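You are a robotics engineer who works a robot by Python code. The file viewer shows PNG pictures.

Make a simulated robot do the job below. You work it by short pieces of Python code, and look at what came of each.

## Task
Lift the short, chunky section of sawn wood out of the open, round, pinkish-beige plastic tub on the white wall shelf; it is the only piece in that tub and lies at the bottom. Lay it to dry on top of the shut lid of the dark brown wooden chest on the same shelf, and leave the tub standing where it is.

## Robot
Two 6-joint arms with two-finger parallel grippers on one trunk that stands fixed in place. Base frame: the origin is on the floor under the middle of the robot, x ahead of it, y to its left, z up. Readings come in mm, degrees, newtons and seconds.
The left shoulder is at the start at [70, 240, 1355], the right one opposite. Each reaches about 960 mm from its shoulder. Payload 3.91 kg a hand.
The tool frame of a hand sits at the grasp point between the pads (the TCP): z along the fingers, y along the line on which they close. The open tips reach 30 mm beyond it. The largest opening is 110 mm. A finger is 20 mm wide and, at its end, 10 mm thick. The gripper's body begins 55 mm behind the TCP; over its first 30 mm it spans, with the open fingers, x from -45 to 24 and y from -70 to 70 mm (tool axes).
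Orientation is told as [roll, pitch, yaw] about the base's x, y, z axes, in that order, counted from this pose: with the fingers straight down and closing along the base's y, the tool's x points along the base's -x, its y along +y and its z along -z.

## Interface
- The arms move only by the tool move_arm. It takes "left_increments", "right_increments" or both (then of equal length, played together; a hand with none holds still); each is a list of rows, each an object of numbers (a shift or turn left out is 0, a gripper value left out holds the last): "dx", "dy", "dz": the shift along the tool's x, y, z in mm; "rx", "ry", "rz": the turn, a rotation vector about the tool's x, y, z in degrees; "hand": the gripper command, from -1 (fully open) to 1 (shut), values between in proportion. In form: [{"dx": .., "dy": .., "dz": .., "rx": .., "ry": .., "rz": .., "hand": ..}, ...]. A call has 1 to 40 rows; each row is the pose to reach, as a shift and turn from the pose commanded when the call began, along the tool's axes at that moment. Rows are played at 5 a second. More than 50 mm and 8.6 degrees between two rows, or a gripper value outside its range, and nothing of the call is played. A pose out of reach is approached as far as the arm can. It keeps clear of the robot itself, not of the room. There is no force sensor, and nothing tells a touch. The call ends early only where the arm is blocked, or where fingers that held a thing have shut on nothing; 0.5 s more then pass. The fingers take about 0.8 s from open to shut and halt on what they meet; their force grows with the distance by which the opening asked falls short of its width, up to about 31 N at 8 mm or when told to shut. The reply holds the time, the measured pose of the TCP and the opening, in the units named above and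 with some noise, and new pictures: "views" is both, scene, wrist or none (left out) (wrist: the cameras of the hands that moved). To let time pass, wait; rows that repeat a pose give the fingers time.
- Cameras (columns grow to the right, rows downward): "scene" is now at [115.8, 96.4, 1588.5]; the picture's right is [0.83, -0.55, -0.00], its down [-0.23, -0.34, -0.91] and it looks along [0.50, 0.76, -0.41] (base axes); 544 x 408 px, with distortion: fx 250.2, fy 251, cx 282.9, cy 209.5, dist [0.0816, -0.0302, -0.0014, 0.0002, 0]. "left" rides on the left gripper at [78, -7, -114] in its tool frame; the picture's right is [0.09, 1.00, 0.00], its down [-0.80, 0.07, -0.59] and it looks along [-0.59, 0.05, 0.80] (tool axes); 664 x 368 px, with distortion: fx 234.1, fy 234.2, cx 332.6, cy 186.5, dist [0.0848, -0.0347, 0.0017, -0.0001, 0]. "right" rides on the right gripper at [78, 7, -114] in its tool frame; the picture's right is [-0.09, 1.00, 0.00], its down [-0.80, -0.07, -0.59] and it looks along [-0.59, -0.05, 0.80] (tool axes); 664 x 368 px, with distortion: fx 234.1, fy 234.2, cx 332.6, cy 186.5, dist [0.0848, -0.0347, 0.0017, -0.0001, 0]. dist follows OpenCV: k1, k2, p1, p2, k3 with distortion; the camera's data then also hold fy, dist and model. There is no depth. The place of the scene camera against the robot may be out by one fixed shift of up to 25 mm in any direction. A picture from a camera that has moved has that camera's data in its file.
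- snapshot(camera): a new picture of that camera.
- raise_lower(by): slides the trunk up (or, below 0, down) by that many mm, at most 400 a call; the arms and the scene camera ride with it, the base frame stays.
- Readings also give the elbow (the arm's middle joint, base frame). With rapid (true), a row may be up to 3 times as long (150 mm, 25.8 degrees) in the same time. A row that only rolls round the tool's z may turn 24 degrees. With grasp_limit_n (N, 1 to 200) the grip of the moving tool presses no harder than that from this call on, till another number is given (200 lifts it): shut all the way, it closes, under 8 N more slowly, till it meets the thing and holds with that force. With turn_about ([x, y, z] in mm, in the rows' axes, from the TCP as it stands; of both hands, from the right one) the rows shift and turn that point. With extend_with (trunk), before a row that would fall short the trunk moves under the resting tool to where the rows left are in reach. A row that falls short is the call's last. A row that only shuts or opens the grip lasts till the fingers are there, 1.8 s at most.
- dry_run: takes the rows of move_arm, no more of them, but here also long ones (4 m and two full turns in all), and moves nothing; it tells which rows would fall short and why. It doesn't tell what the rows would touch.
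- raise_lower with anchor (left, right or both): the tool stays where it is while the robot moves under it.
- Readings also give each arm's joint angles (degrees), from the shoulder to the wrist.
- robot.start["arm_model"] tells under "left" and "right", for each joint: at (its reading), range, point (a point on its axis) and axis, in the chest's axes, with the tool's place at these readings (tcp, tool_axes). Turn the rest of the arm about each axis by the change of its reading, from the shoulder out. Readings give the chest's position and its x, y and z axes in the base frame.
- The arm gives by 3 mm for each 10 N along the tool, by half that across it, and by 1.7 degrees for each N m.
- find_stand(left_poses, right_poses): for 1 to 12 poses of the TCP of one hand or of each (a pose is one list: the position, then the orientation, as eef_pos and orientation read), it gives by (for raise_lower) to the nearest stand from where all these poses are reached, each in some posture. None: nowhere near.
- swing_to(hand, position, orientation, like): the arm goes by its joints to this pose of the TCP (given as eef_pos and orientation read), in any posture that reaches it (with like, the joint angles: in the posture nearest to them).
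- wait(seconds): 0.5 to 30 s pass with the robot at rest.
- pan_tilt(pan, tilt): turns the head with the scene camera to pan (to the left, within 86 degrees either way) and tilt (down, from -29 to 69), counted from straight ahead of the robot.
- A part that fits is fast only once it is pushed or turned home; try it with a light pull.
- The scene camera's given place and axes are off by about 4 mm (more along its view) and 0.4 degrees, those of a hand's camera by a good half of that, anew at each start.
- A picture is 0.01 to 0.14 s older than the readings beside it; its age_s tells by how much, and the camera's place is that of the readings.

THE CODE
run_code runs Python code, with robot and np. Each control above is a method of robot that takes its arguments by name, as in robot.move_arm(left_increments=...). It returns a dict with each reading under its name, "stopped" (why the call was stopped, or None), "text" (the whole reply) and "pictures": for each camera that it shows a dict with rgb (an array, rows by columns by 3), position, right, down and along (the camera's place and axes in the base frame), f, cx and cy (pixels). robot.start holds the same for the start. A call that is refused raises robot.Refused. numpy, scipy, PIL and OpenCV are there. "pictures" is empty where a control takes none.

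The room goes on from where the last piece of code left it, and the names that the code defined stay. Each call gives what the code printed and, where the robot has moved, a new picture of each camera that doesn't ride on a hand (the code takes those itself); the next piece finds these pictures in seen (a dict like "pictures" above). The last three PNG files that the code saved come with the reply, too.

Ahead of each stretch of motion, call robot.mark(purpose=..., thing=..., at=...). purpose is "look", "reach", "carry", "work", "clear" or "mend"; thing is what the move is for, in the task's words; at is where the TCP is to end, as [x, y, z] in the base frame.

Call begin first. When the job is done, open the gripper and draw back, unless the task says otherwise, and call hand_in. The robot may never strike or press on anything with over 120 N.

Request:
begin()

```text
The code runs in /workdir/runs/start0.
t: 0.0
left_eef_pos: [329.1, 499.2, 1605.8]
left_orientation: [0.0, 0.0, -0.1]
left_width: 110.0
left_joint angles: [17.8, 142.8, 0.0, 89.9, 142.8, -107.8, -0.1]
left_elbow: [-9.7, 486.2, 1670.4]
right_eef_pos: [352.8, -529.5, 1439.2]
right_orientation: [0.0, 0.3, 0.0]
right_width: 110.0
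right_joint angles: [24.1, 115.3, 0.0, 107.6, 121.0, -105.7, 16.5]
right_elbow: [17.8, -609.0, 1521.9]
trunk travel left (down, up): [-850.0, 90.0]
chest position: [1.1, -1.3, 1352.5]
chest axes: [[1.0, 0.0, -0.0011], [0.0, 1.0, 0.0003], [0.0011, -0.0003, 1.0]]
head pan, tilt: [56.6, 24.4]
at 0 s; pictures: scene
```

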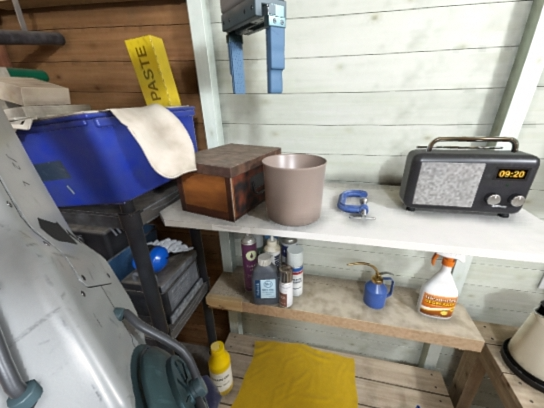

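```python
from PIL import Image
import cv2
print({k:v for k,v in robot.start.items() if k not in('pictures',)})
def save(p,name,s=2,crop=None):
    im=Image.fromarray(p['rgb'])
    if crop: im=im.crop(crop)
    im=im.resize((int(im.width*s),int(im.height*s)),Image.LANCZOS); im.save(name)
P={}
for c in ['scene','left','right']:
    r=robot.snapshot(camera=c)
    p=r['pictures'][c]; P[c]=p
    print(c,{k:v for k,v in p.items() if k!='rgb'})
    save(p,c+'.png')
```

```text
{'stopped': None, 'text': 't: 0.0\nleft_eef_pos: [329.1, 499.2, 1605.8]\nleft_orientation: [0.0, 0.0, -0.1]\nleft_width: 110.0\nleft_joint angles: [17.8, 142.8, 0.0, 89.9, 142.8, -107.8, -0.1]\nleft_elbow: [-9.7, 486.2, 1670.4]\nright_eef_pos: [352.8, -529.5, 1439.2]\nright_orientation: [0.0, 0.3, 0.0]\nright_width: 110.0\nright_joint angles: [24.1, 115.3, 0.0, 107.6, 121.0, -105.7, 16.5]\nright_elbow: [17.8, -609.0, 1521.9]\ntrunk travel left (down, up): [-850.0, 90.0]\nchest position: [1.1, -1.3, 1352.5]\nchest axes: [[1.0, 0.0, -0.0011], [0.0, 1.0, 0.0003], [0.0011, -0.0003, 1.0]]\nhead pan, tilt: [56.6, 24.4]', 't': 0.0, 'left_eef_pos': [329.1, 499.2, 1605.8], 'left_orientation': [0.0, 0.0, -0.1], 'left_width': 110.0, 'left_joint angles': [17.8, 142.8, 0.0, 89.9, 142.8, -107.8, -0.1], 'left_elbow': [-9.7, 486.2, 1670.4], 'right_eef_pos': [352.8, -529.5, 1439.2], 'right_orientation': [0.0, 0.3, 0.0], 'right_width': 110.0, 'right_joint angles': [24.1, 115.3, 0.0, 107.6, 121.0, -105.7, 16.5], 'right_elbow': [17.8, -609.0, 1521.9], 'trunk travel left (down, up)': [-850.0, 90.0], 'chest position': [1.1, -1.3, 1352.5], 'chest axes': [[1.0, 0.0, -0.0011], [0.0, 1.0, 0.0003], [0.0011, -0.0003, 1.0]], 'head pan, tilt': [56.6, 24.4], 'arm_model': {'left': {'at': [17.81, 142.84, 0.0, 89.94, 142.78, -107.82, -0.12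], 'range': [[-66.0, 170.0], [-23.0, 147.0], [0.0, 0.0], [2.0, 144.0], [-164.0, 164.0], [-115.0, 115.0], [-172.0, 172.0]], 'point': [[68.5, 166.2, 0.7], [68.5, 240.4, 0.7], [38.4, 314.8, 94.0], [-12.8, 488.2, 317.7], [91.9, 500.4, 368.3], [324.8, 500.6, 443.7], [324.9, 500.6, 388.7]], 'axis': [[0.0, -1.0, 0.0003], [0.9517, 0.0001, 0.3069], [0.0, 0.0, 0.0], [0.1854, 0.7967, -0.5752], [-0.9515, -0.0008, -0.3077], [0.0009, -1.0, -0.0004], [-0.0018, -0.0004, 1.0]], 'slides': [False, False, False, False, False, False, False], 'tcp': [325.2, 500.7, 253.7], 'tool_axes': [[-1.0, 0.0011, -0.0018], [0.0011, 1.0, 0.0004], [0.0018, 0.0004, -1.0]]}, 'right': {'at': [24.08, 115.32, 0.0, 107.59, 120.97, -105.72, 16.48], 'range': [[-66.0, 170.0], [-23.0, 147.0], [0.0, 0.0], [2.0, 144.0], [-164.0, 164.0], [-115.0, 115.0], [-172.0, 172.0]], 'point': [[68.5, -165.4, 0.8], [68.5, -239.6, 0.8], [47.0, -350.7, 48.9], [15.0, -610.1, 169.1], [123.5, -595.9, 210.4], [349.4, -529.0, 277.0], [349.4, -529.0, 222.0]], 'axis': [[0.0, -1.0, 0.0003], [-0.9125, -0.0001, -0.4091], [0.0, 0.0, 0.0], [-0.3698, 0.4279, 0.8247], [0.9227, 0.2732, 0.2719], [0.2837, -0.9589, 0.0007], [0.0012, -0.0004, -1.0]], 'slides': [False, False, False, False, False, False, False], 'tcp': [349.6, -529.1, 87.0], 'tool_axes': [[-1.0, 0.0, -0.0012], [0.0, 1.0, -0.0004], [0.0012, -0.0004, -1.0]]}}}
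scene {'position': array([ 115.8,   96.4, 1588.5]), 'right': array([ 0.8345, -0.551 , -0.0011]), 'down': array([-0.229 , -0.3449, -0.9103]), 'along': array([ 0.5012,  0.7599, -0.414 ]), 'f': 250.2, 'cx': 282.9, 'cy': 209.5, 'fy': 251.0, 'dist': array([ 0.0816, -0.0302, -0.0014,  0.0002,  0.    ]), 'model': 'radial', 'age_s': 0.106}
left {'position': array([ 250.2,  493.5, 1720.6]), 'right': array([-0.0866,  0.9962,  0.001 ]), 'down': array([0.8004, 0.0689, 0.5956]), 'along': array([ 0.5932,  0.0524, -0.8033]), 'f': 234.1, 'cx': 332.6, 'cy': 186.5, 'fy': 234.2, 'dist': array([ 0.0848, -0.0347,  0.0017, -0.0001,  0.    ]), 'model': 'radial', 'age_s': 0.11}
right {'position': array([ 276. , -522.1, 1553.2]), 'right': array([ 0.0877,  0.9961, -0.001 ]), 'down': array([ 0.8015, -0.07  ,  0.5938]), 'along': array([ 0.5914, -0.0529, -0.8045]), 'f': 234.1, 'cx': 332.6, 'cy': 186.5, 'fy': 234.2, 'dist': array([ 0.0848, -0.0347,  0.0017, -0.0001,  0.    ]), 'model': 'radial', 'age_s': 0.083}
at 0 s; pictures: scene.png, left.png, right.png
```

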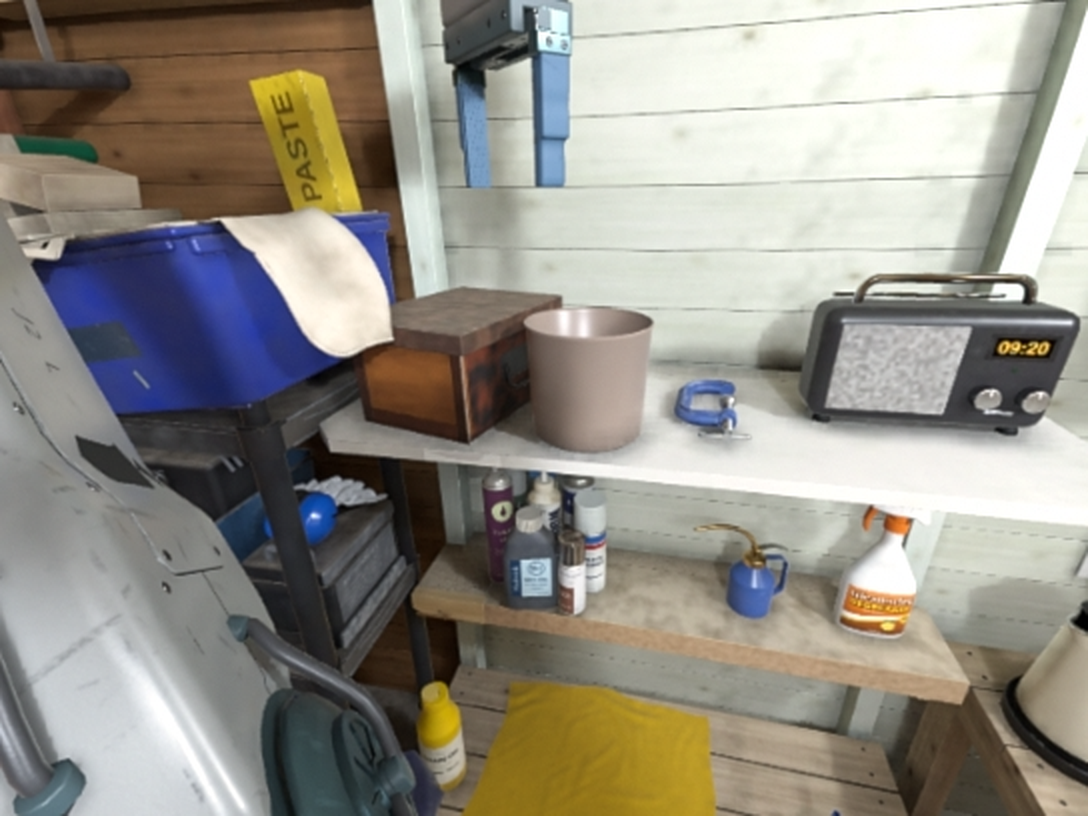

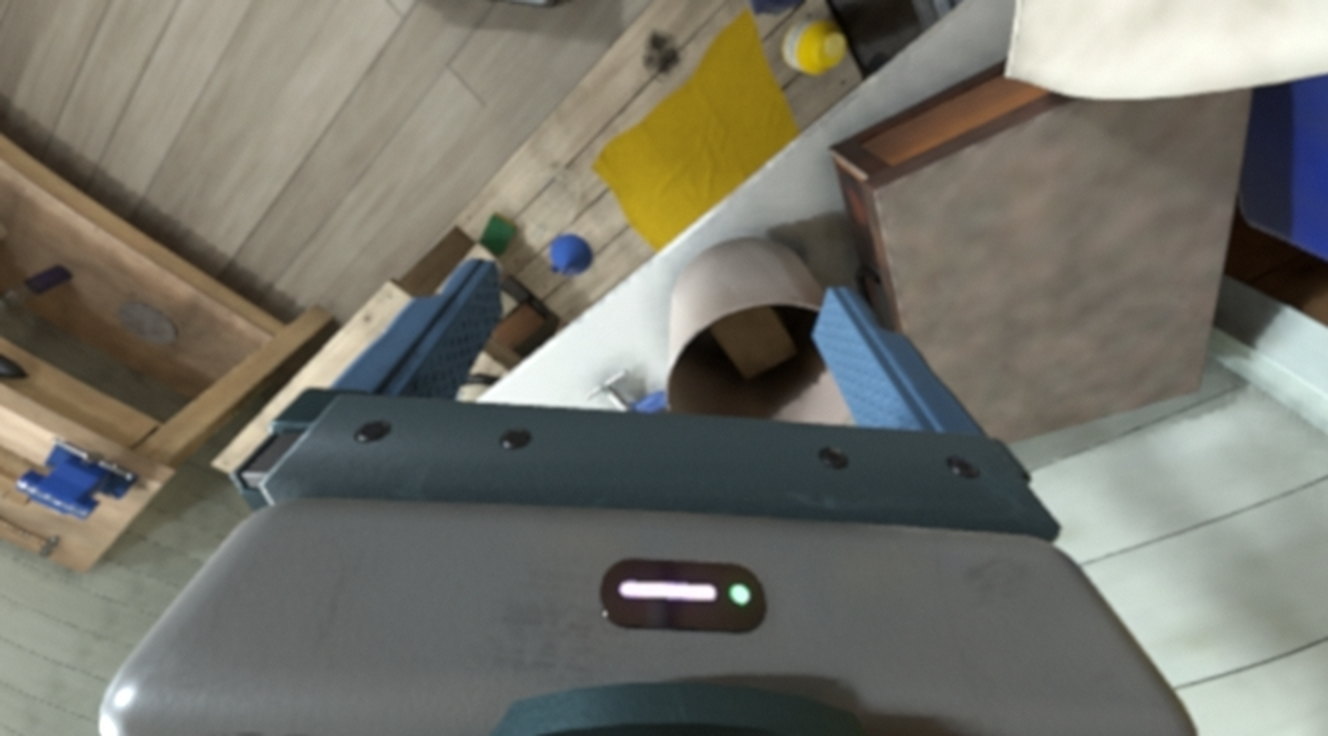

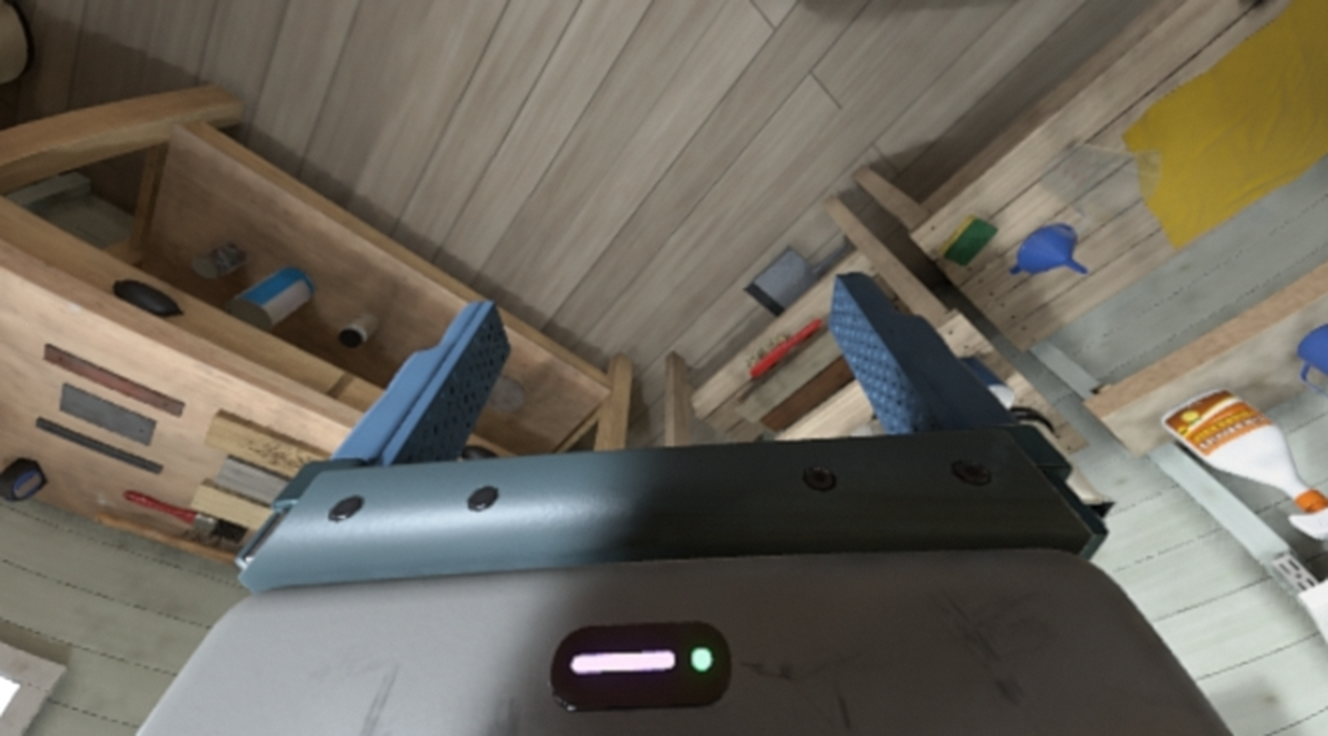

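```python
def avg(c,n=6):
    ps=[robot.snapshot(camera=c)['pictures'][c] for _ in range(n)]
    p=dict(ps[-1]); p['rgb']=np.mean([q['rgb'].astype(float) for q in ps],0).round().astype(np.uint8)
    for k in('position','right','down','along'): p[k]=np.mean([q[k] for q in ps],0)
    return p
S0=avg('scene');L0=avg('left')
from PIL import ImageDraw
def zoom(p,name,crop,s=6,gamma=1.0,grid=10,pts=None):
    a=(255*(p['rgb']/255.)**gamma).astype(np.uint8)
    im=Image.fromarray(a).crop(crop)
    im=im.resize((im.width*s,im.height*s),Image.BICUBIC)
    d=ImageDraw.Draw(im)
    if grid:
        for u in range((crop[0]//grid+1)*grid,crop[2],grid):
            x=(u-crop[0]+.5)*s; d.line([x,0,x,7],fill='red'); 
            if u%(2*grid)==0:d.text((x+2,6),str(u),fill='red')
        for v in range((crop[1]//grid+1)*grid,crop[3],grid):
            y=(v-crop[1]+.5)*s; d.line([0,y,7,y],fill='red'); 
            if v%(2*grid)==0:d.text((8,y-5),str(v),fill='red')
    if pts is not None:
        for (u,v) in pts:
            x=(u-crop[0]+.5)*s;y=(v-crop[1]+.5)*s
            d.ellipse([x-1.5,y-1.5,x+1.5,y+1.5],fill='lime')
    im.save(name)
zoom(S0,'a.png',(160,120,360,260),6)
zoom(L0,'b.png',(310,90,470,220),7,0.7)
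zoom(L0,'c.png',(400,10,660,240),4,0.9)
```

```text
at 0 s; pictures: a.png, b.png, c.png
```

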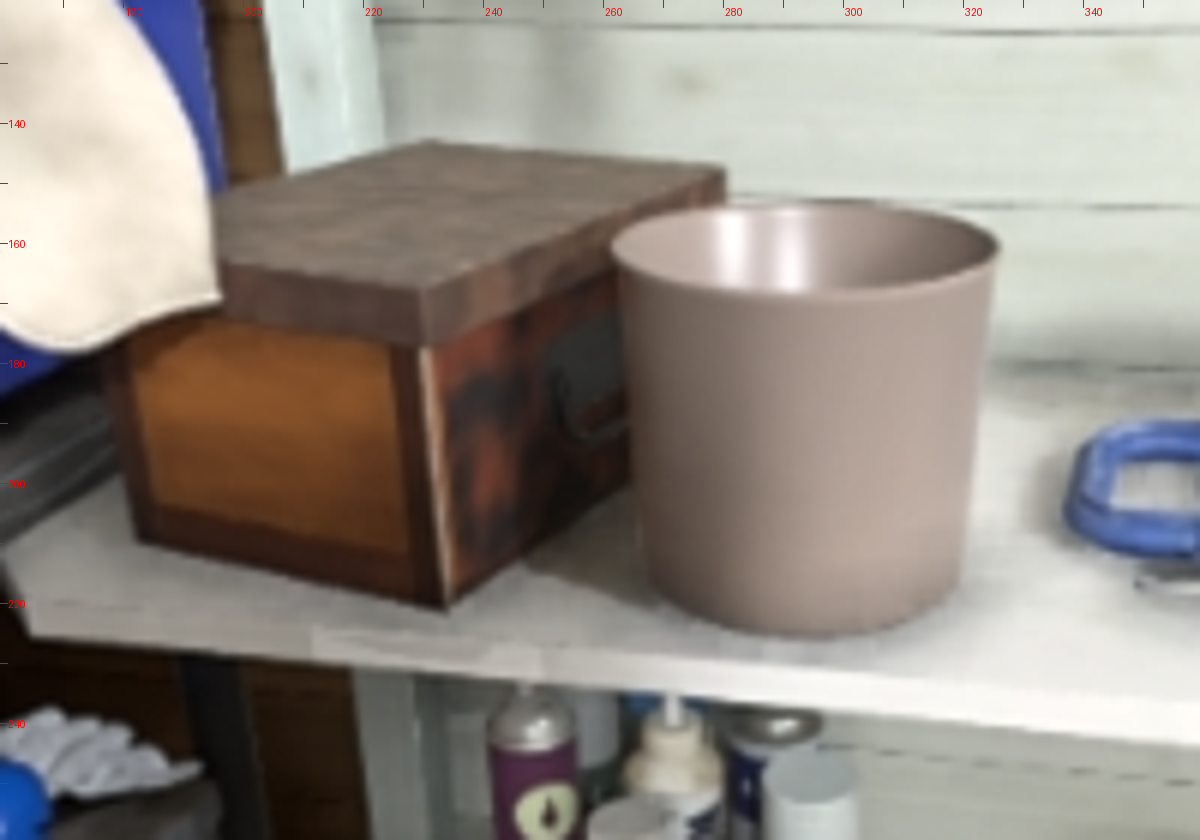

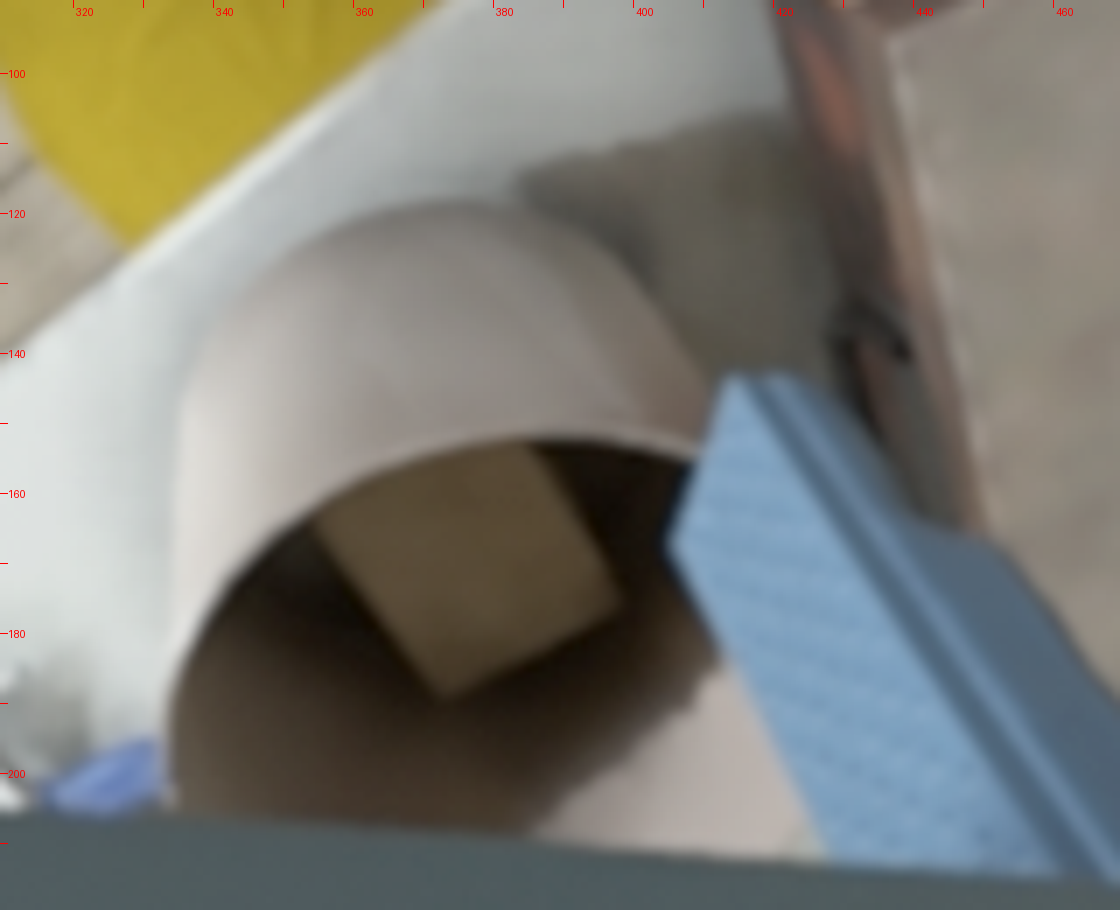

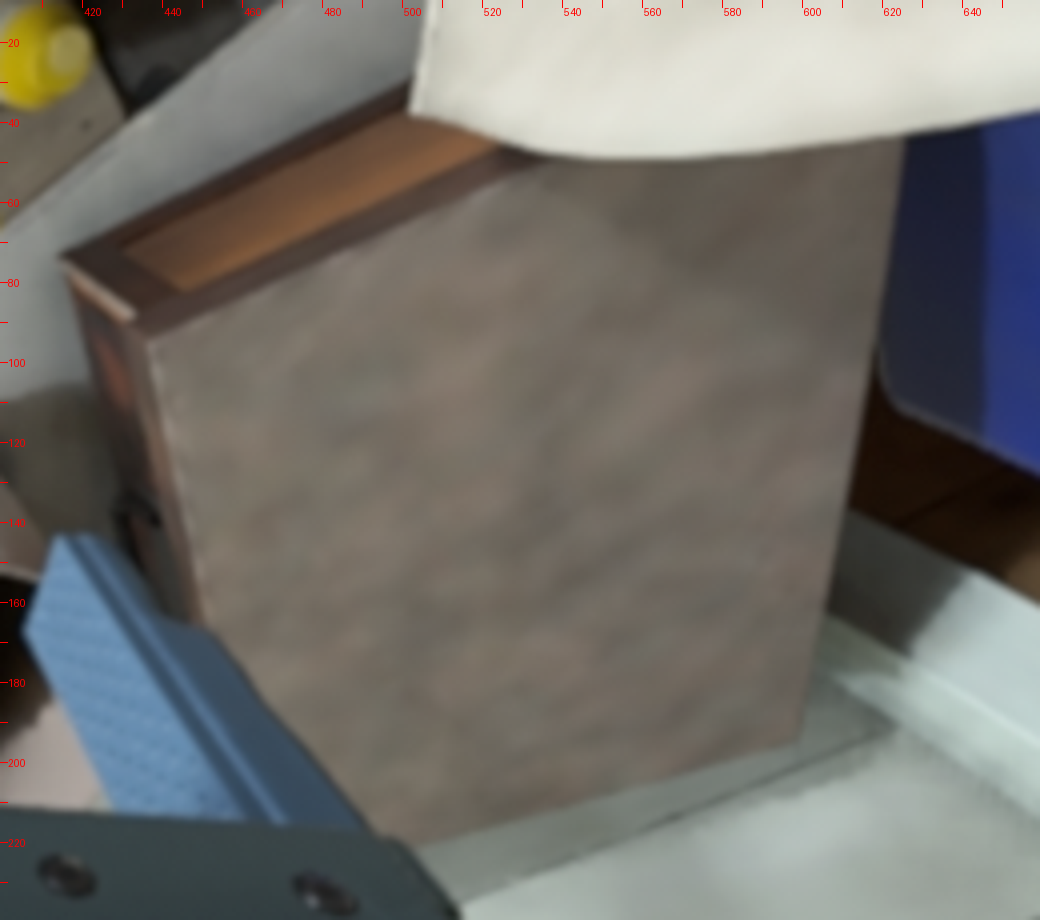

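```python
def K(p): return np.array([[p['f'],0,p['cx']],[0,p['fy'],p['cy']],[0,0,1.]])
def Rm(p):
    M=np.array([p['right'],p['down'],p['along']],float); U,_,V=np.linalg.svd(M); return U@V
def ray(p,uv):
    n=cv2.undistortPointsIter(np.array([[uv]],float),K(p),np.array(p['dist'],float),None,None,(3,100,1e-9))[0,0]
    d=Rm(p).T@np.array([n[0],n[1],1]); return d/np.linalg.norm(d)
def proj(p,X,off=0):
    X=np.atleast_2d(np.array(X,float)); Xc=(X-(p['position']+off))@Rm(p).T
    return cv2.projectPoints(Xc,np.zeros(3),np.zeros(3),K(p),np.array(p['dist'],float))[0][:,0]
def onz(p,uv,z,off=0):
    d=ray(p,uv); o=p['position']+off; return o+d*(z-o[2])/d[2]
def tri(obs):
    A=np.zeros((3,3));b=np.zeros(3)
    for p,uv in obs:
        d=ray(p,uv);M=np.eye(3)-np.outer(d,d);A+=M;b+=M@p['position']
    X=np.linalg.solve(A,b)
    return X,[np.linalg.norm(np.cross(X-p['position'],ray(p,uv))) for p,uv in obs]
np.set_printoptions(precision=1,suppress=True)
for n,a,b in [('near top',(230.2,167.7),(437,94.5)),('near bot',(234,221.3),(414.5,74)),('far top',(230.8,143),(599,194.8))]:
    print(n,tri([(S0,a),(L0,b)]))
tcp=np.array([329.1,499.2,1605.8])
tips=[tcp+[sx*10,sy*yy,-30] for sx in(-1,1) for sy in(-1,1) for yy in(55,65)]
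print(proj(S0,tips))
zoom(S0,'a.png',(205,0,305,110),8,pts=proj(S0,tips))
zoom(L0,'b.png',(200,100,470,220),4,pts=proj(L0,tips))
```

```text
near top (array([ 318.3,  617.6, 1441.4]), [np.float64(1.109172270532188), np.float64(1.1091722705322158)])
near bot (array([ 322.8,  633.5, 1300.4]), [np.float64(0.10738700640654728), np.float64(0.1073870064066417)])
far top (array([ 436.6,  893.7, 1443.8]), [np.float64(0.87727654194458), np.float64(0.8772765419447277)])
[[267.9 103.2]
 [271.4 103.4]
 [236.7 101.2]
 [234.4 101.1]
 [279.4 102.9]
 [283.1 103.1]
 [246.9 101.1]
 [244.5 101. ]]
at 0 s; pictures: a.png, b.png
```

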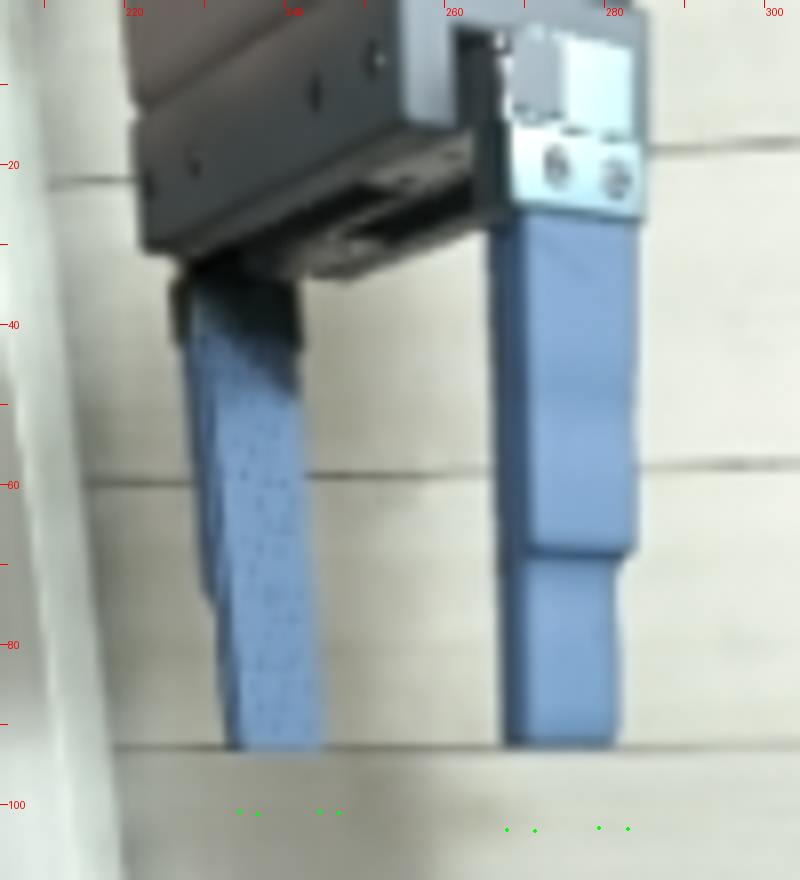

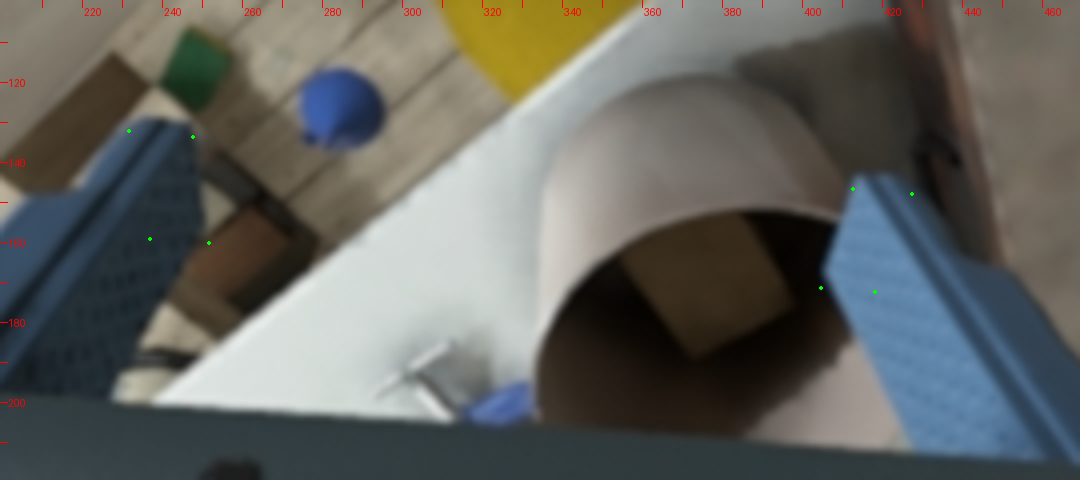

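```python
from scipy.optimize import least_squares
from scipy.spatial.transform import Rotation as Ro
def cz(pts,crop,s): return np.array([(crop[0]+x/s-.5,crop[1]+y/s-.5) for x,y in pts])
rimS=cz([(611,246),(630,224),(680,209),(740,202),(800,200),(860,202),(920,209),(975,225),(1000,247),(975,274),(920,290),(860,297),(800,298),(740,296),(680,287),(630,270)],(160,120),6)
botS=cz([(660,600),(700,620),(750,632),(810,636),(870,630),(920,614),(950,594)],(160,120),6)
rimL=cz([(163,740),(172,670),(215,585),(280,522),(360,472),(450,441),(540,430),(620,434),(690,450)],(310,90),7)
botL=cz([(215,320),(260,270),(320,230),(390,204),(450,198),(520,205),(580,228)],(310,90),7)
def corr(p,dt,dr):
    q=dict(p); R=Ro.from_rotvec(np.radians(dr)).as_matrix()
    q['position']=p['position']+dt
    for k in('right','down','along'): q[k]=R@p[k]
    return q
th=np.radians(np.arange(0,360,.5))
def circ(c,z,r): return np.c_[c[0]+r*np.cos(th),c[1]+r*np.sin(th),np.full(len(th),z)]
def cd(p,C,obs):
    q=proj(p,C); out=[]
    for o in obs:
        i=np.argmin(((q-o)**2).sum(1)); t=q[(i+1)%len(q)]-q[i-1]; t/=np.linalg.norm(t)
        out.append(t[0]*(o-q[i])[1]-t[1]*(o-q[i])[0])
    return np.array(out)
def res(x):
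    S=corr(S0,x[0:3],x[3:6]);L=corr(L0,x[6:9],x[9:12])
    c=x[12:14];zt,zb,R,r=x[14:18]
    A,B,C=x[18:21],np.r_[x[21:23],zb],np.r_[x[23:25],x[20]]
    o=[x[0:3]/14,x[3:6]/.3,x[6:9]/2,x[9:12]/.2]
    o+=[cd(S,circ(c,zt,R),rimS)/.6,cd(S,circ(c,zb,r),botS)/.8,cd(L,circ(c,zt,R),rimL)/.6,cd(L,circ(c,zb,r),botL)/.8]
    o+=[((proj(S,[A,B,C])-[(230.2,167.7),(234,221.3),(230.8,143)])/.7).ravel(),((proj(L,[A,B,C])-[(437,94.5),(414.5,74),(599,194.8)])/.7).ravel()]
    o+=[((proj(S,[tcp+[-10,-55,-30],tcp+[10,55,-30]])-[(267.5,93),(245.5,93.3)])/.8).ravel()]
    o+=[((proj(L,[tcp+[-10,-55,-30],tcp+[-10,55,-30],tcp+[10,55,-30]])-[(247.5,130),(413,143),(404.5,167)])/1).ravel()]
    return np.concatenate(o)
x0=np.r_[0,0,-13,np.zeros(9),470,600,1440,1290,82,70,318,617,1441,322,633,436,893.]
sol=least_squares(res,x0,diff_step=None,x_scale=1.0,jac='3-point');x=sol.x
print(x,sol.cost);print(np.sqrt(np.diag(np.linalg.inv(sol.jac.T@sol.jac))));print(res(x))
S=corr(S0,x[0:3],x[3:6]);L=corr(L0,x[6:9],x[9:12]);c=x[12:14];zt,zb,R,r=x[14:18]
Cs=np.r_[circ(c,zt,R)[::10],circ(c,zb,r)[::10]]
zoom(S0,'a.png',(160,120,360,260),6,pts=proj(S,Cs))
zoom(L0,'b.png',(310,90,470,220),7,0.7,pts=proj(L,Cs))
wl=cz([(315,520),(445,700),(622,605),(530,445)],(310,90),7)
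for h in(30,50,70,90): 
    W=np.array([onz(L,u,zb+h) for u in wl]);print(h,W,np.linalg.norm(W[1]-W[2]))
```

```text
[   0.2    0.9  -10.8   -0.2    0.1   -0.2    2.1    0.2    1.2    0.
    0.    -0.   478.8  593.4 1429.3 1285.7   79.5   73.2  323.9  626.4
 1425.   327.5  639.   451.7  923.7] 9.113834067181768
[4.5 6.9 1.8 0.2 0.2 0.2 0.7 0.7 0.9 0.2 0.2 0.2 2.9 1.8 2.9 5.6 1.5 1.5
 1.2 2.  3.3 1.5 2.6 3.  6. ]
[ 0.   0.1 -0.8 -0.8  0.2 -0.7  1.1  0.1  0.6  0.2  0.  -0.   0.4  0.9
  0.8  0.5  0.4  0.5  0.6  0.2 -0.5 -0.1  0.4  0.6  0.5  0.9  0.9  0.8
  0.1 -0.  -0.1 -0.2 -0.3 -0.4 -0.4 -0.6 -0.   0.5  0.1  0.3  0.1 -0.5
 -0.7 -0.8  0.6  0.4  0.1  0.  -0.3 -0.1  0.  -0.7  0.5  0.1 -1.1 -0.6
 -0.5 -0.1  0.3 -0.2 -0.3 -0.2  0.2 -0.9  0.7 -0.1 -0.2 -0.1 -0.2 -0.3
  0.1  0.1  1.2]
30 [[ 491.7  559.5 1315.7]
 [ 552.7  609.  1315.7]
 [ 513.2  654.3 1315.7]
 [ 462.8  615.5 1315.7]] 60.14443942384436
50 [[ 480.   556.3 1335.7]
 [ 538.   603.3 1335.7]
 [ 500.4  646.4 1335.7]
 [ 452.5  609.5 1335.7]] 57.18268648612851
70 [[ 468.2  553.  1355.7]
 [ 523.2  597.6 1355.7]
 [ 487.5  638.5 1355.7]
 [ 442.1  603.5 1355.7]] 54.22093354841266
90 [[ 456.4  549.8 1375.7]
 [ 508.4  591.9 1375.7]
 [ 474.7  630.6 1375.7]
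 [ 431.7  597.5 1375.7]] 51.25918061069677
at 0 s; pictures: a.png, b.png
```

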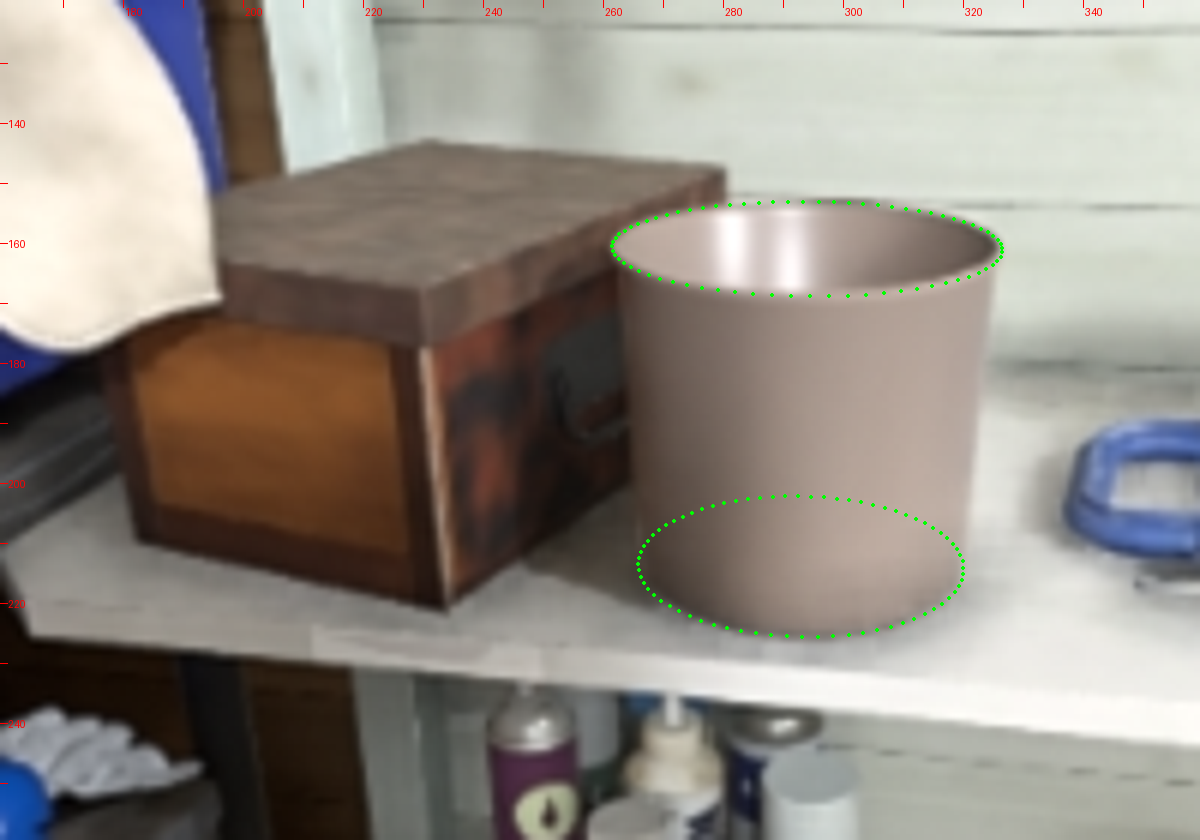

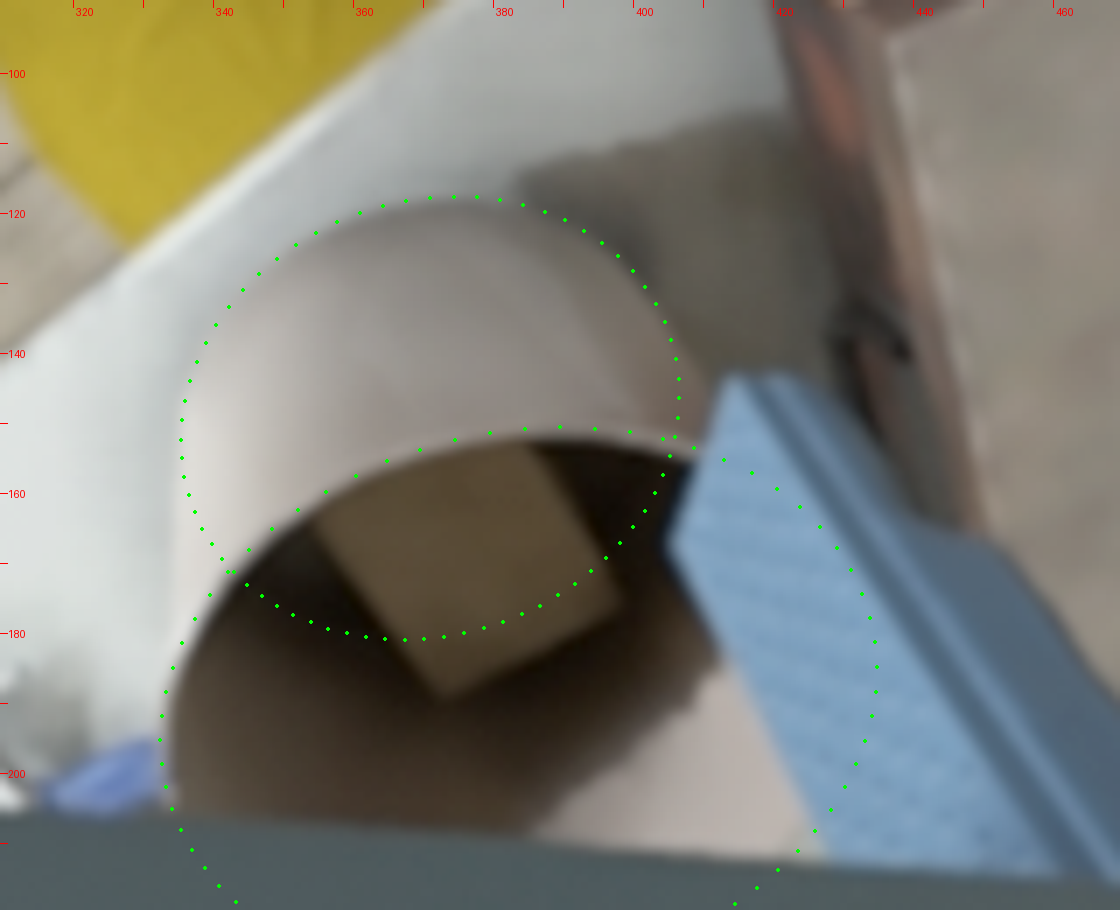

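```python
robot.mark(purpose='look',thing='tub and the room for the hand above it',at=[329,499,1606])
r_=robot.pan_tilt(pan=56.6,tilt=4)
print(r_['text'])
S1=avg('scene',8)
save(S1,'a.png',2)
zoom(S1,'b.png',(180,40,330,205),7,0.8)
print({k:v for k,v in S1.items() if k!='rgb'})
```

```text
t: 1.2
left_eef_pos: [328.7, 498.9, 1606.0]
left_orientation: [0.0, 0.1, -0.1]
left_width: 110.0
left_joint angles: [17.8, 142.9, 0.0, 90.0, 142.8, -107.9, -0.1]
left_elbow: [-10.4, 486.1, 1670.5]
right_eef_pos: [353.8, -529.4, 1439.4]
right_orientation: [0.0, 0.3, 0.0]
right_width: 110.0
right_joint angles: [24.0, 115.4, 0.0, 107.7, 121.1, -105.7, 16.5]
right_elbow: [17.1, -609.8, 1521.9]
trunk travel left (down, up): [-850.0, 90.0]
chest position: [1.1, -1.3, 1352.5]
chest axes: [[1.0, 0.0, -0.0011], [0.0, 1.0, 0.0003], [0.0011, -0.0003, 1.0]]
head pan, tilt: [56.6, 4.0]
{'position': array([ 116.7,   97.7, 1630.6]), 'right': array([ 0.8, -0.6, -0. ]), 'down': array([-0. , -0.1, -1. ]), 'along': array([ 0.5,  0.8, -0.1]), 'f': 250.2, 'cx': 282.9, 'cy': 209.5, 'fy': 251.0, 'dist': array([ 0.1, -0. , -0. ,  0. ,  0. ]), 'model': 'radial', 'age_s': 0.112}
at 1 s; pictures: scene, a.png, b.png
```

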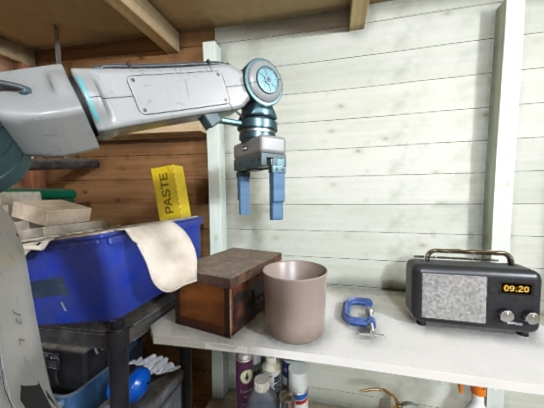

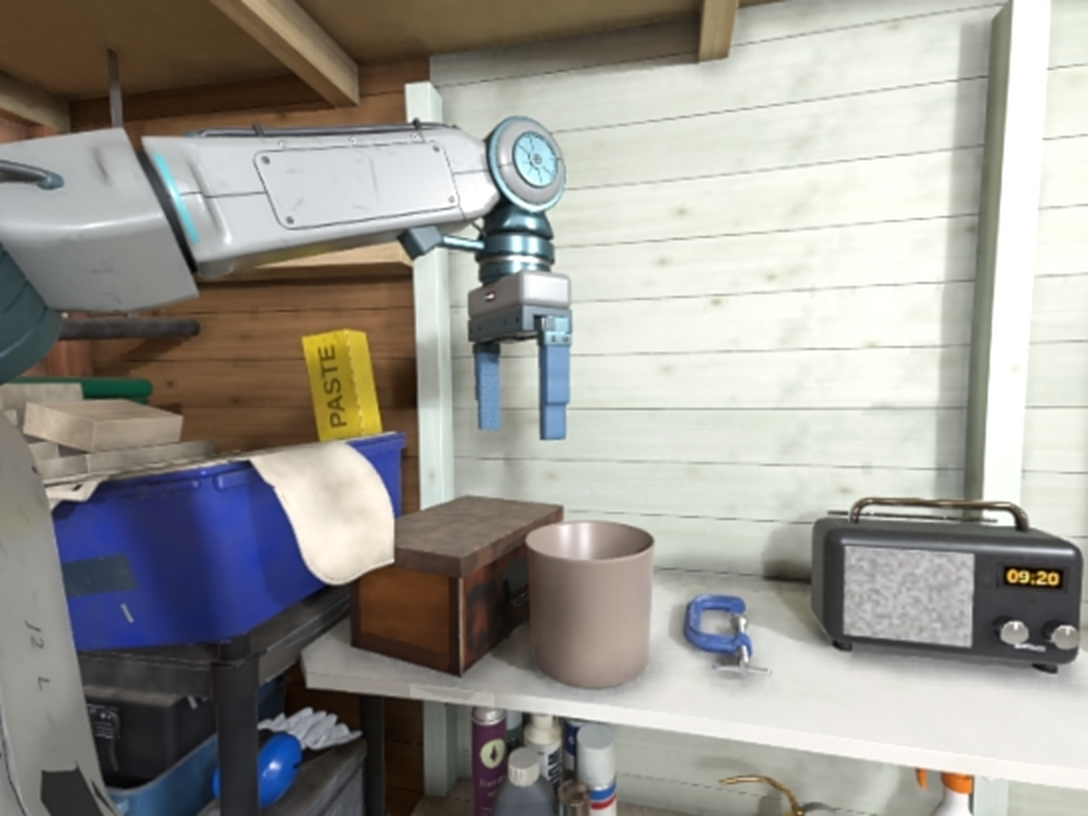

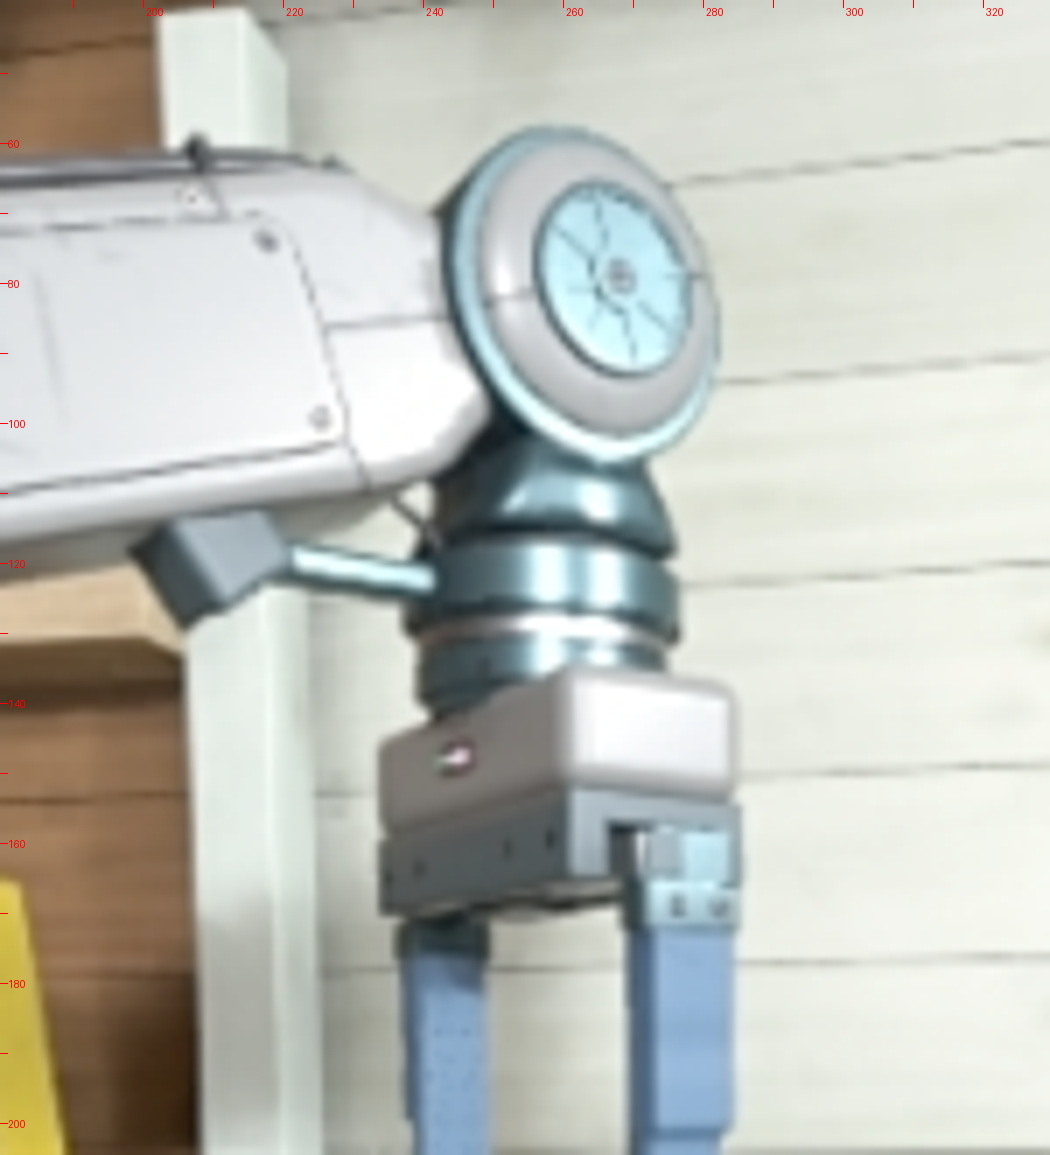

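```python
R0=np.diag([-1.,1,-1])
def Rof(o): return Ro.from_euler('xyz',o,degrees=True).as_matrix()@R0
S1c=corr(S1,x[0:3],x[3:6])
# body corners
for n,a,b in [('rail lower near corner',cz([(568,875)],(180,40),7)[0],(167,196.5)),('rail lower far',cz([(381,914)],(180,40),7)[0],(497,219)),('rail upper near',cz([(568,787)],(180,40),7)[0],(131,246)),('rail upper far',cz([(380,840)],(180,40),7)[0],(530,265))]:
    X,e=tri([(S1c,a),(L,b)]);print(n,X-tcp,e)
print('cloth corner',tri([(S,(196.5,169.5)),(L,(502.5,37.5))]))
ch=[onz(S1c,u,1425) for u in [(231,279),(282,252.5),(233.5,247.5)]];print(ch)
print([onz(L,u,1425) for u in [(437,94.5),(599,194.8),(625,44),(503,221),(535,49)]])
cmd={'p':np.array([329.0,499.1,1605.9]),'R':Rof([0,0.05,-.1])}
def hand_of(w): return 1-2*w/110.
def rows_from(poses):
    rows=[]
    for p,Rr,w in poses:
        d=cmd['R'].T@(np.array(p)-cmd['p']); rv=Ro.from_matrix(cmd['R'].T@Rr).as_rotvec(degrees=True)
        row=dict(dx=d[0],dy=d[1],dz=d[2],rx=rv[0],ry=rv[1],rz=rv[2]); row={k:float(v) for k,v in row.items()}
        if w is not None: row['hand']=float(np.clip(hand_of(w),-1,1))
        rows.append(row)
    return rows
dr=robot.dry_run(left_increments=rows_from([([479,593,1510],Rof([0,0,40]),None),([479,593,1340],Rof([0,0,40]),None),([479,593,1510],Rof([0,0,40]),None),([390,770,1510],Rof([0,0,40]),None),([390,770,1470],Rof([0,0,40]),None)]))
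print(dr)
```

```text
rail lower near corner [-23.1 -54.6  54.5] [np.float64(0.2849220062758914), np.float64(0.2849220062755192)]
rail lower far [-20.3  58.9  53.1] [np.float64(0.5509889489754988), np.float64(0.5509889489755802)]
rail upper near [-22.2 -53.3  73.7] [np.float64(0.27222329184675853), np.float64(0.2722232918469988)]
rail upper far [-21.   56.8  72.8] [np.float64(0.50520312889608), np.float64(0.5052031288959391)]
cloth corner (array([ 264. ,  676.6, 1418.7]), [np.float64(0.08665435811996924), np.float64(0.08665435812000143)])
[array([ 323.7,  616.7, 1425. ]), array([ 548.1,  751.5, 1425. ]), array([ 448.3,  903.5, 1425. ])]
[array([ 323.6,  626.4, 1425. ]), array([ 451.5,  923.7, 1425. ]), array([ 256.8,  805.9, 1425. ]), array([ 519.3,  809.5, 1425. ]), array([ 271.1,  712.2, 1425. ])]
{'stopped': None, 'text': 'every row is in reach', 'every row is in reach': '', 'pictures': {}}
at 1 s; pictures: scene
```

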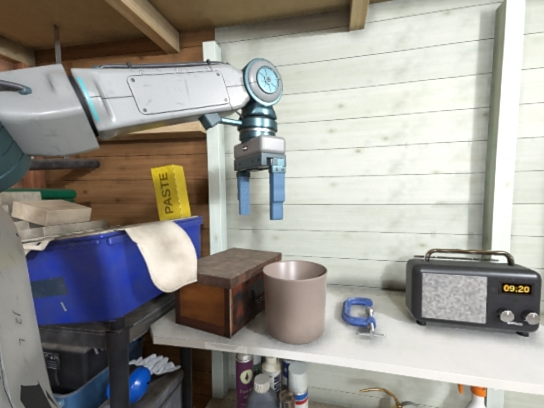

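```python
AM=robot.start['arm_model']['left']
def fk(q,chest=np.array([1.1,-1.3,1352.5])):
    Rr=np.eye(3);t=np.zeros(3);pts=[]
    for i in range(7):
        a=np.array(AM['axis'][i]);p=np.array(AM['point'][i])
        pts.append(Rr@p+t+chest)
        if np.linalg.norm(a)>0:
            Ri=Ro.from_rotvec(a/np.linalg.norm(a)*np.radians(q[i]-AM['at'][i])).as_matrix()
            t=t+Rr@(p-Ri@p);Rr=Rr@Ri
    return Rr@np.array(AM['tcp'])+t+chest,Rr@np.array(AM['tool_axes']).T,pts
def ik(p,Rr,q0):
    def f(q):
        P_,R_,_=fk(q);return np.r_[P_-p,5*Ro.from_matrix(Rr.T@R_).as_rotvec(degrees=True),q[2]]
    return least_squares(f,q0).x
q=np.array(AM['at'])
for p,yw in [([400,545,1570],20),([479,593,1510],40),([479,593,1420],40),([479,593,1335],40),([479,593,1510],40),([400,760,1510],35),([400,760,1465],35)]:
    q=ik(np.array(p),Rof([0,0,yw]),q);print(p,q,fk(q)[2][3],fk(q)[2][5])
print('bin far lower corner',tri([(S,(198,160)),(L,(622,111))]))
print('bin top corner',tri([(S,(194,106.5)),(S1c,(201.5,216.5))]))
print('paste top',tri([(S,(149,34.5)),(S1c,(172,164.5))]))
print('cloth top',tri([(S,(107,110)),(S1c,(124,228))]))
```

```text
[400, 545, 1570] [   6.4  140.2   -0.    82.4  139.4 -102.3   15. ] [  53.9  501.6 1668.4] [ 400.  545. 1760.]
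[479, 593, 1510] [ -7.8 138.4  -0.   73.2 138.7 -94.9  28.9] [ 130.8  511.2 1654.4] [ 479.   592.9 1700. ]
[479, 593, 1420] [ -6.9 130.6   0.   84.2 131.  -87.   35.6] [ 121.   550.4 1615.8] [ 479.   592.9 1610. ]
[479, 593, 1335] [ -8.4 122.9   0.   91.4 122.7 -81.   41.2] [ 121.5  583.3 1570.8] [ 479.  593. 1525.]
[479, 593, 1510] [ -7.8 138.4  -0.   73.2 138.7 -94.9  28.9] [ 130.8  511.2 1654.4] [ 479.   592.9 1700. ]
[400, 760, 1510] [  -5.7  125.9    0.    52.9  123.1 -105.9    4.5] [ 112.9  571.1 1590.6] [ 400.   759.9 1700. ]
[400, 760, 1465] [  -1.6  120.8   -0.    60.2  118.  -103.4    9. ] [  95.   591.3 1562.4] [ 400.   759.9 1655. ]
bin far lower corner (array([ 334. ,  907.9, 1384.1]), [np.float64(1.659549272779544), np.float64(1.6595492727795416)])
bin top corner (array([ 340.8,  895.4, 1538.8]), [np.float64(0.16035625457787156), np.float64(0.16035625457786237)])
paste top (array([ 255.8,  864.7, 1691.2]), [np.float64(0.4492479495171958), np.float64(0.449247949517187)])
cloth top (array([ 132.2,  703.4, 1543.5]), [np.float64(2.6460059902649826), np.float64(2.6460059902649147)])
at 1 s; pictures: none, as the robot has not moved
```

```python
def rect(p,yaw,f=900,W=1100,H=800,cy=250):
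    a=np.radians(yaw);al=np.array([np.cos(a),np.sin(a),0]);ri=np.array([np.sin(a),-np.cos(a),0]);dn=np.array([0,0,-1.])
    u,v=np.meshgrid(np.arange(W),np.arange(H))
    D=al+((u-W/2)/f)[...,None]*ri+((v-cy)/f)[...,None]*dn
    Xc=D@Rm(p).T;xn=Xc[...,0]/Xc[...,2];yn=Xc[...,1]/Xc[...,2];k1,k2,p1,p2,_=p['dist'];r2=xn*xn+yn*yn
    g=1+k1*r2+k2*r2*r2
    mu=(xn*g+2*p1*xn*yn+p2*(r2+2*xn*xn))*p['f']+p['cx'];mv=(yn*g+p1*(r2+2*yn*yn)+2*p2*xn*yn)*p['fy']+p['cy']
    im=cv2.remap(p['rgb'],mu.astype('f4'),mv.astype('f4'),cv2.INTER_CUBIC)
    return dict(rgb=im,position=p['position'],right=ri,down=dn,along=al,f=f,fy=f,cx=W/2,cy=cy,dist=np.zeros(5))
A_=rect(S,80);B_=rect(S1c,80)
zoom(A_,'a.png',(0,0,1100,800),1,0.8,50);zoom(B_,'b.png',(0,0,1100,800),1,0.8,50)
print(A_['position'],B_['position'])
```

```text
[ 116.    97.3 1577.7] [ 116.9   98.6 1619.8]
at 1 s; pictures: a.png, b.png
```

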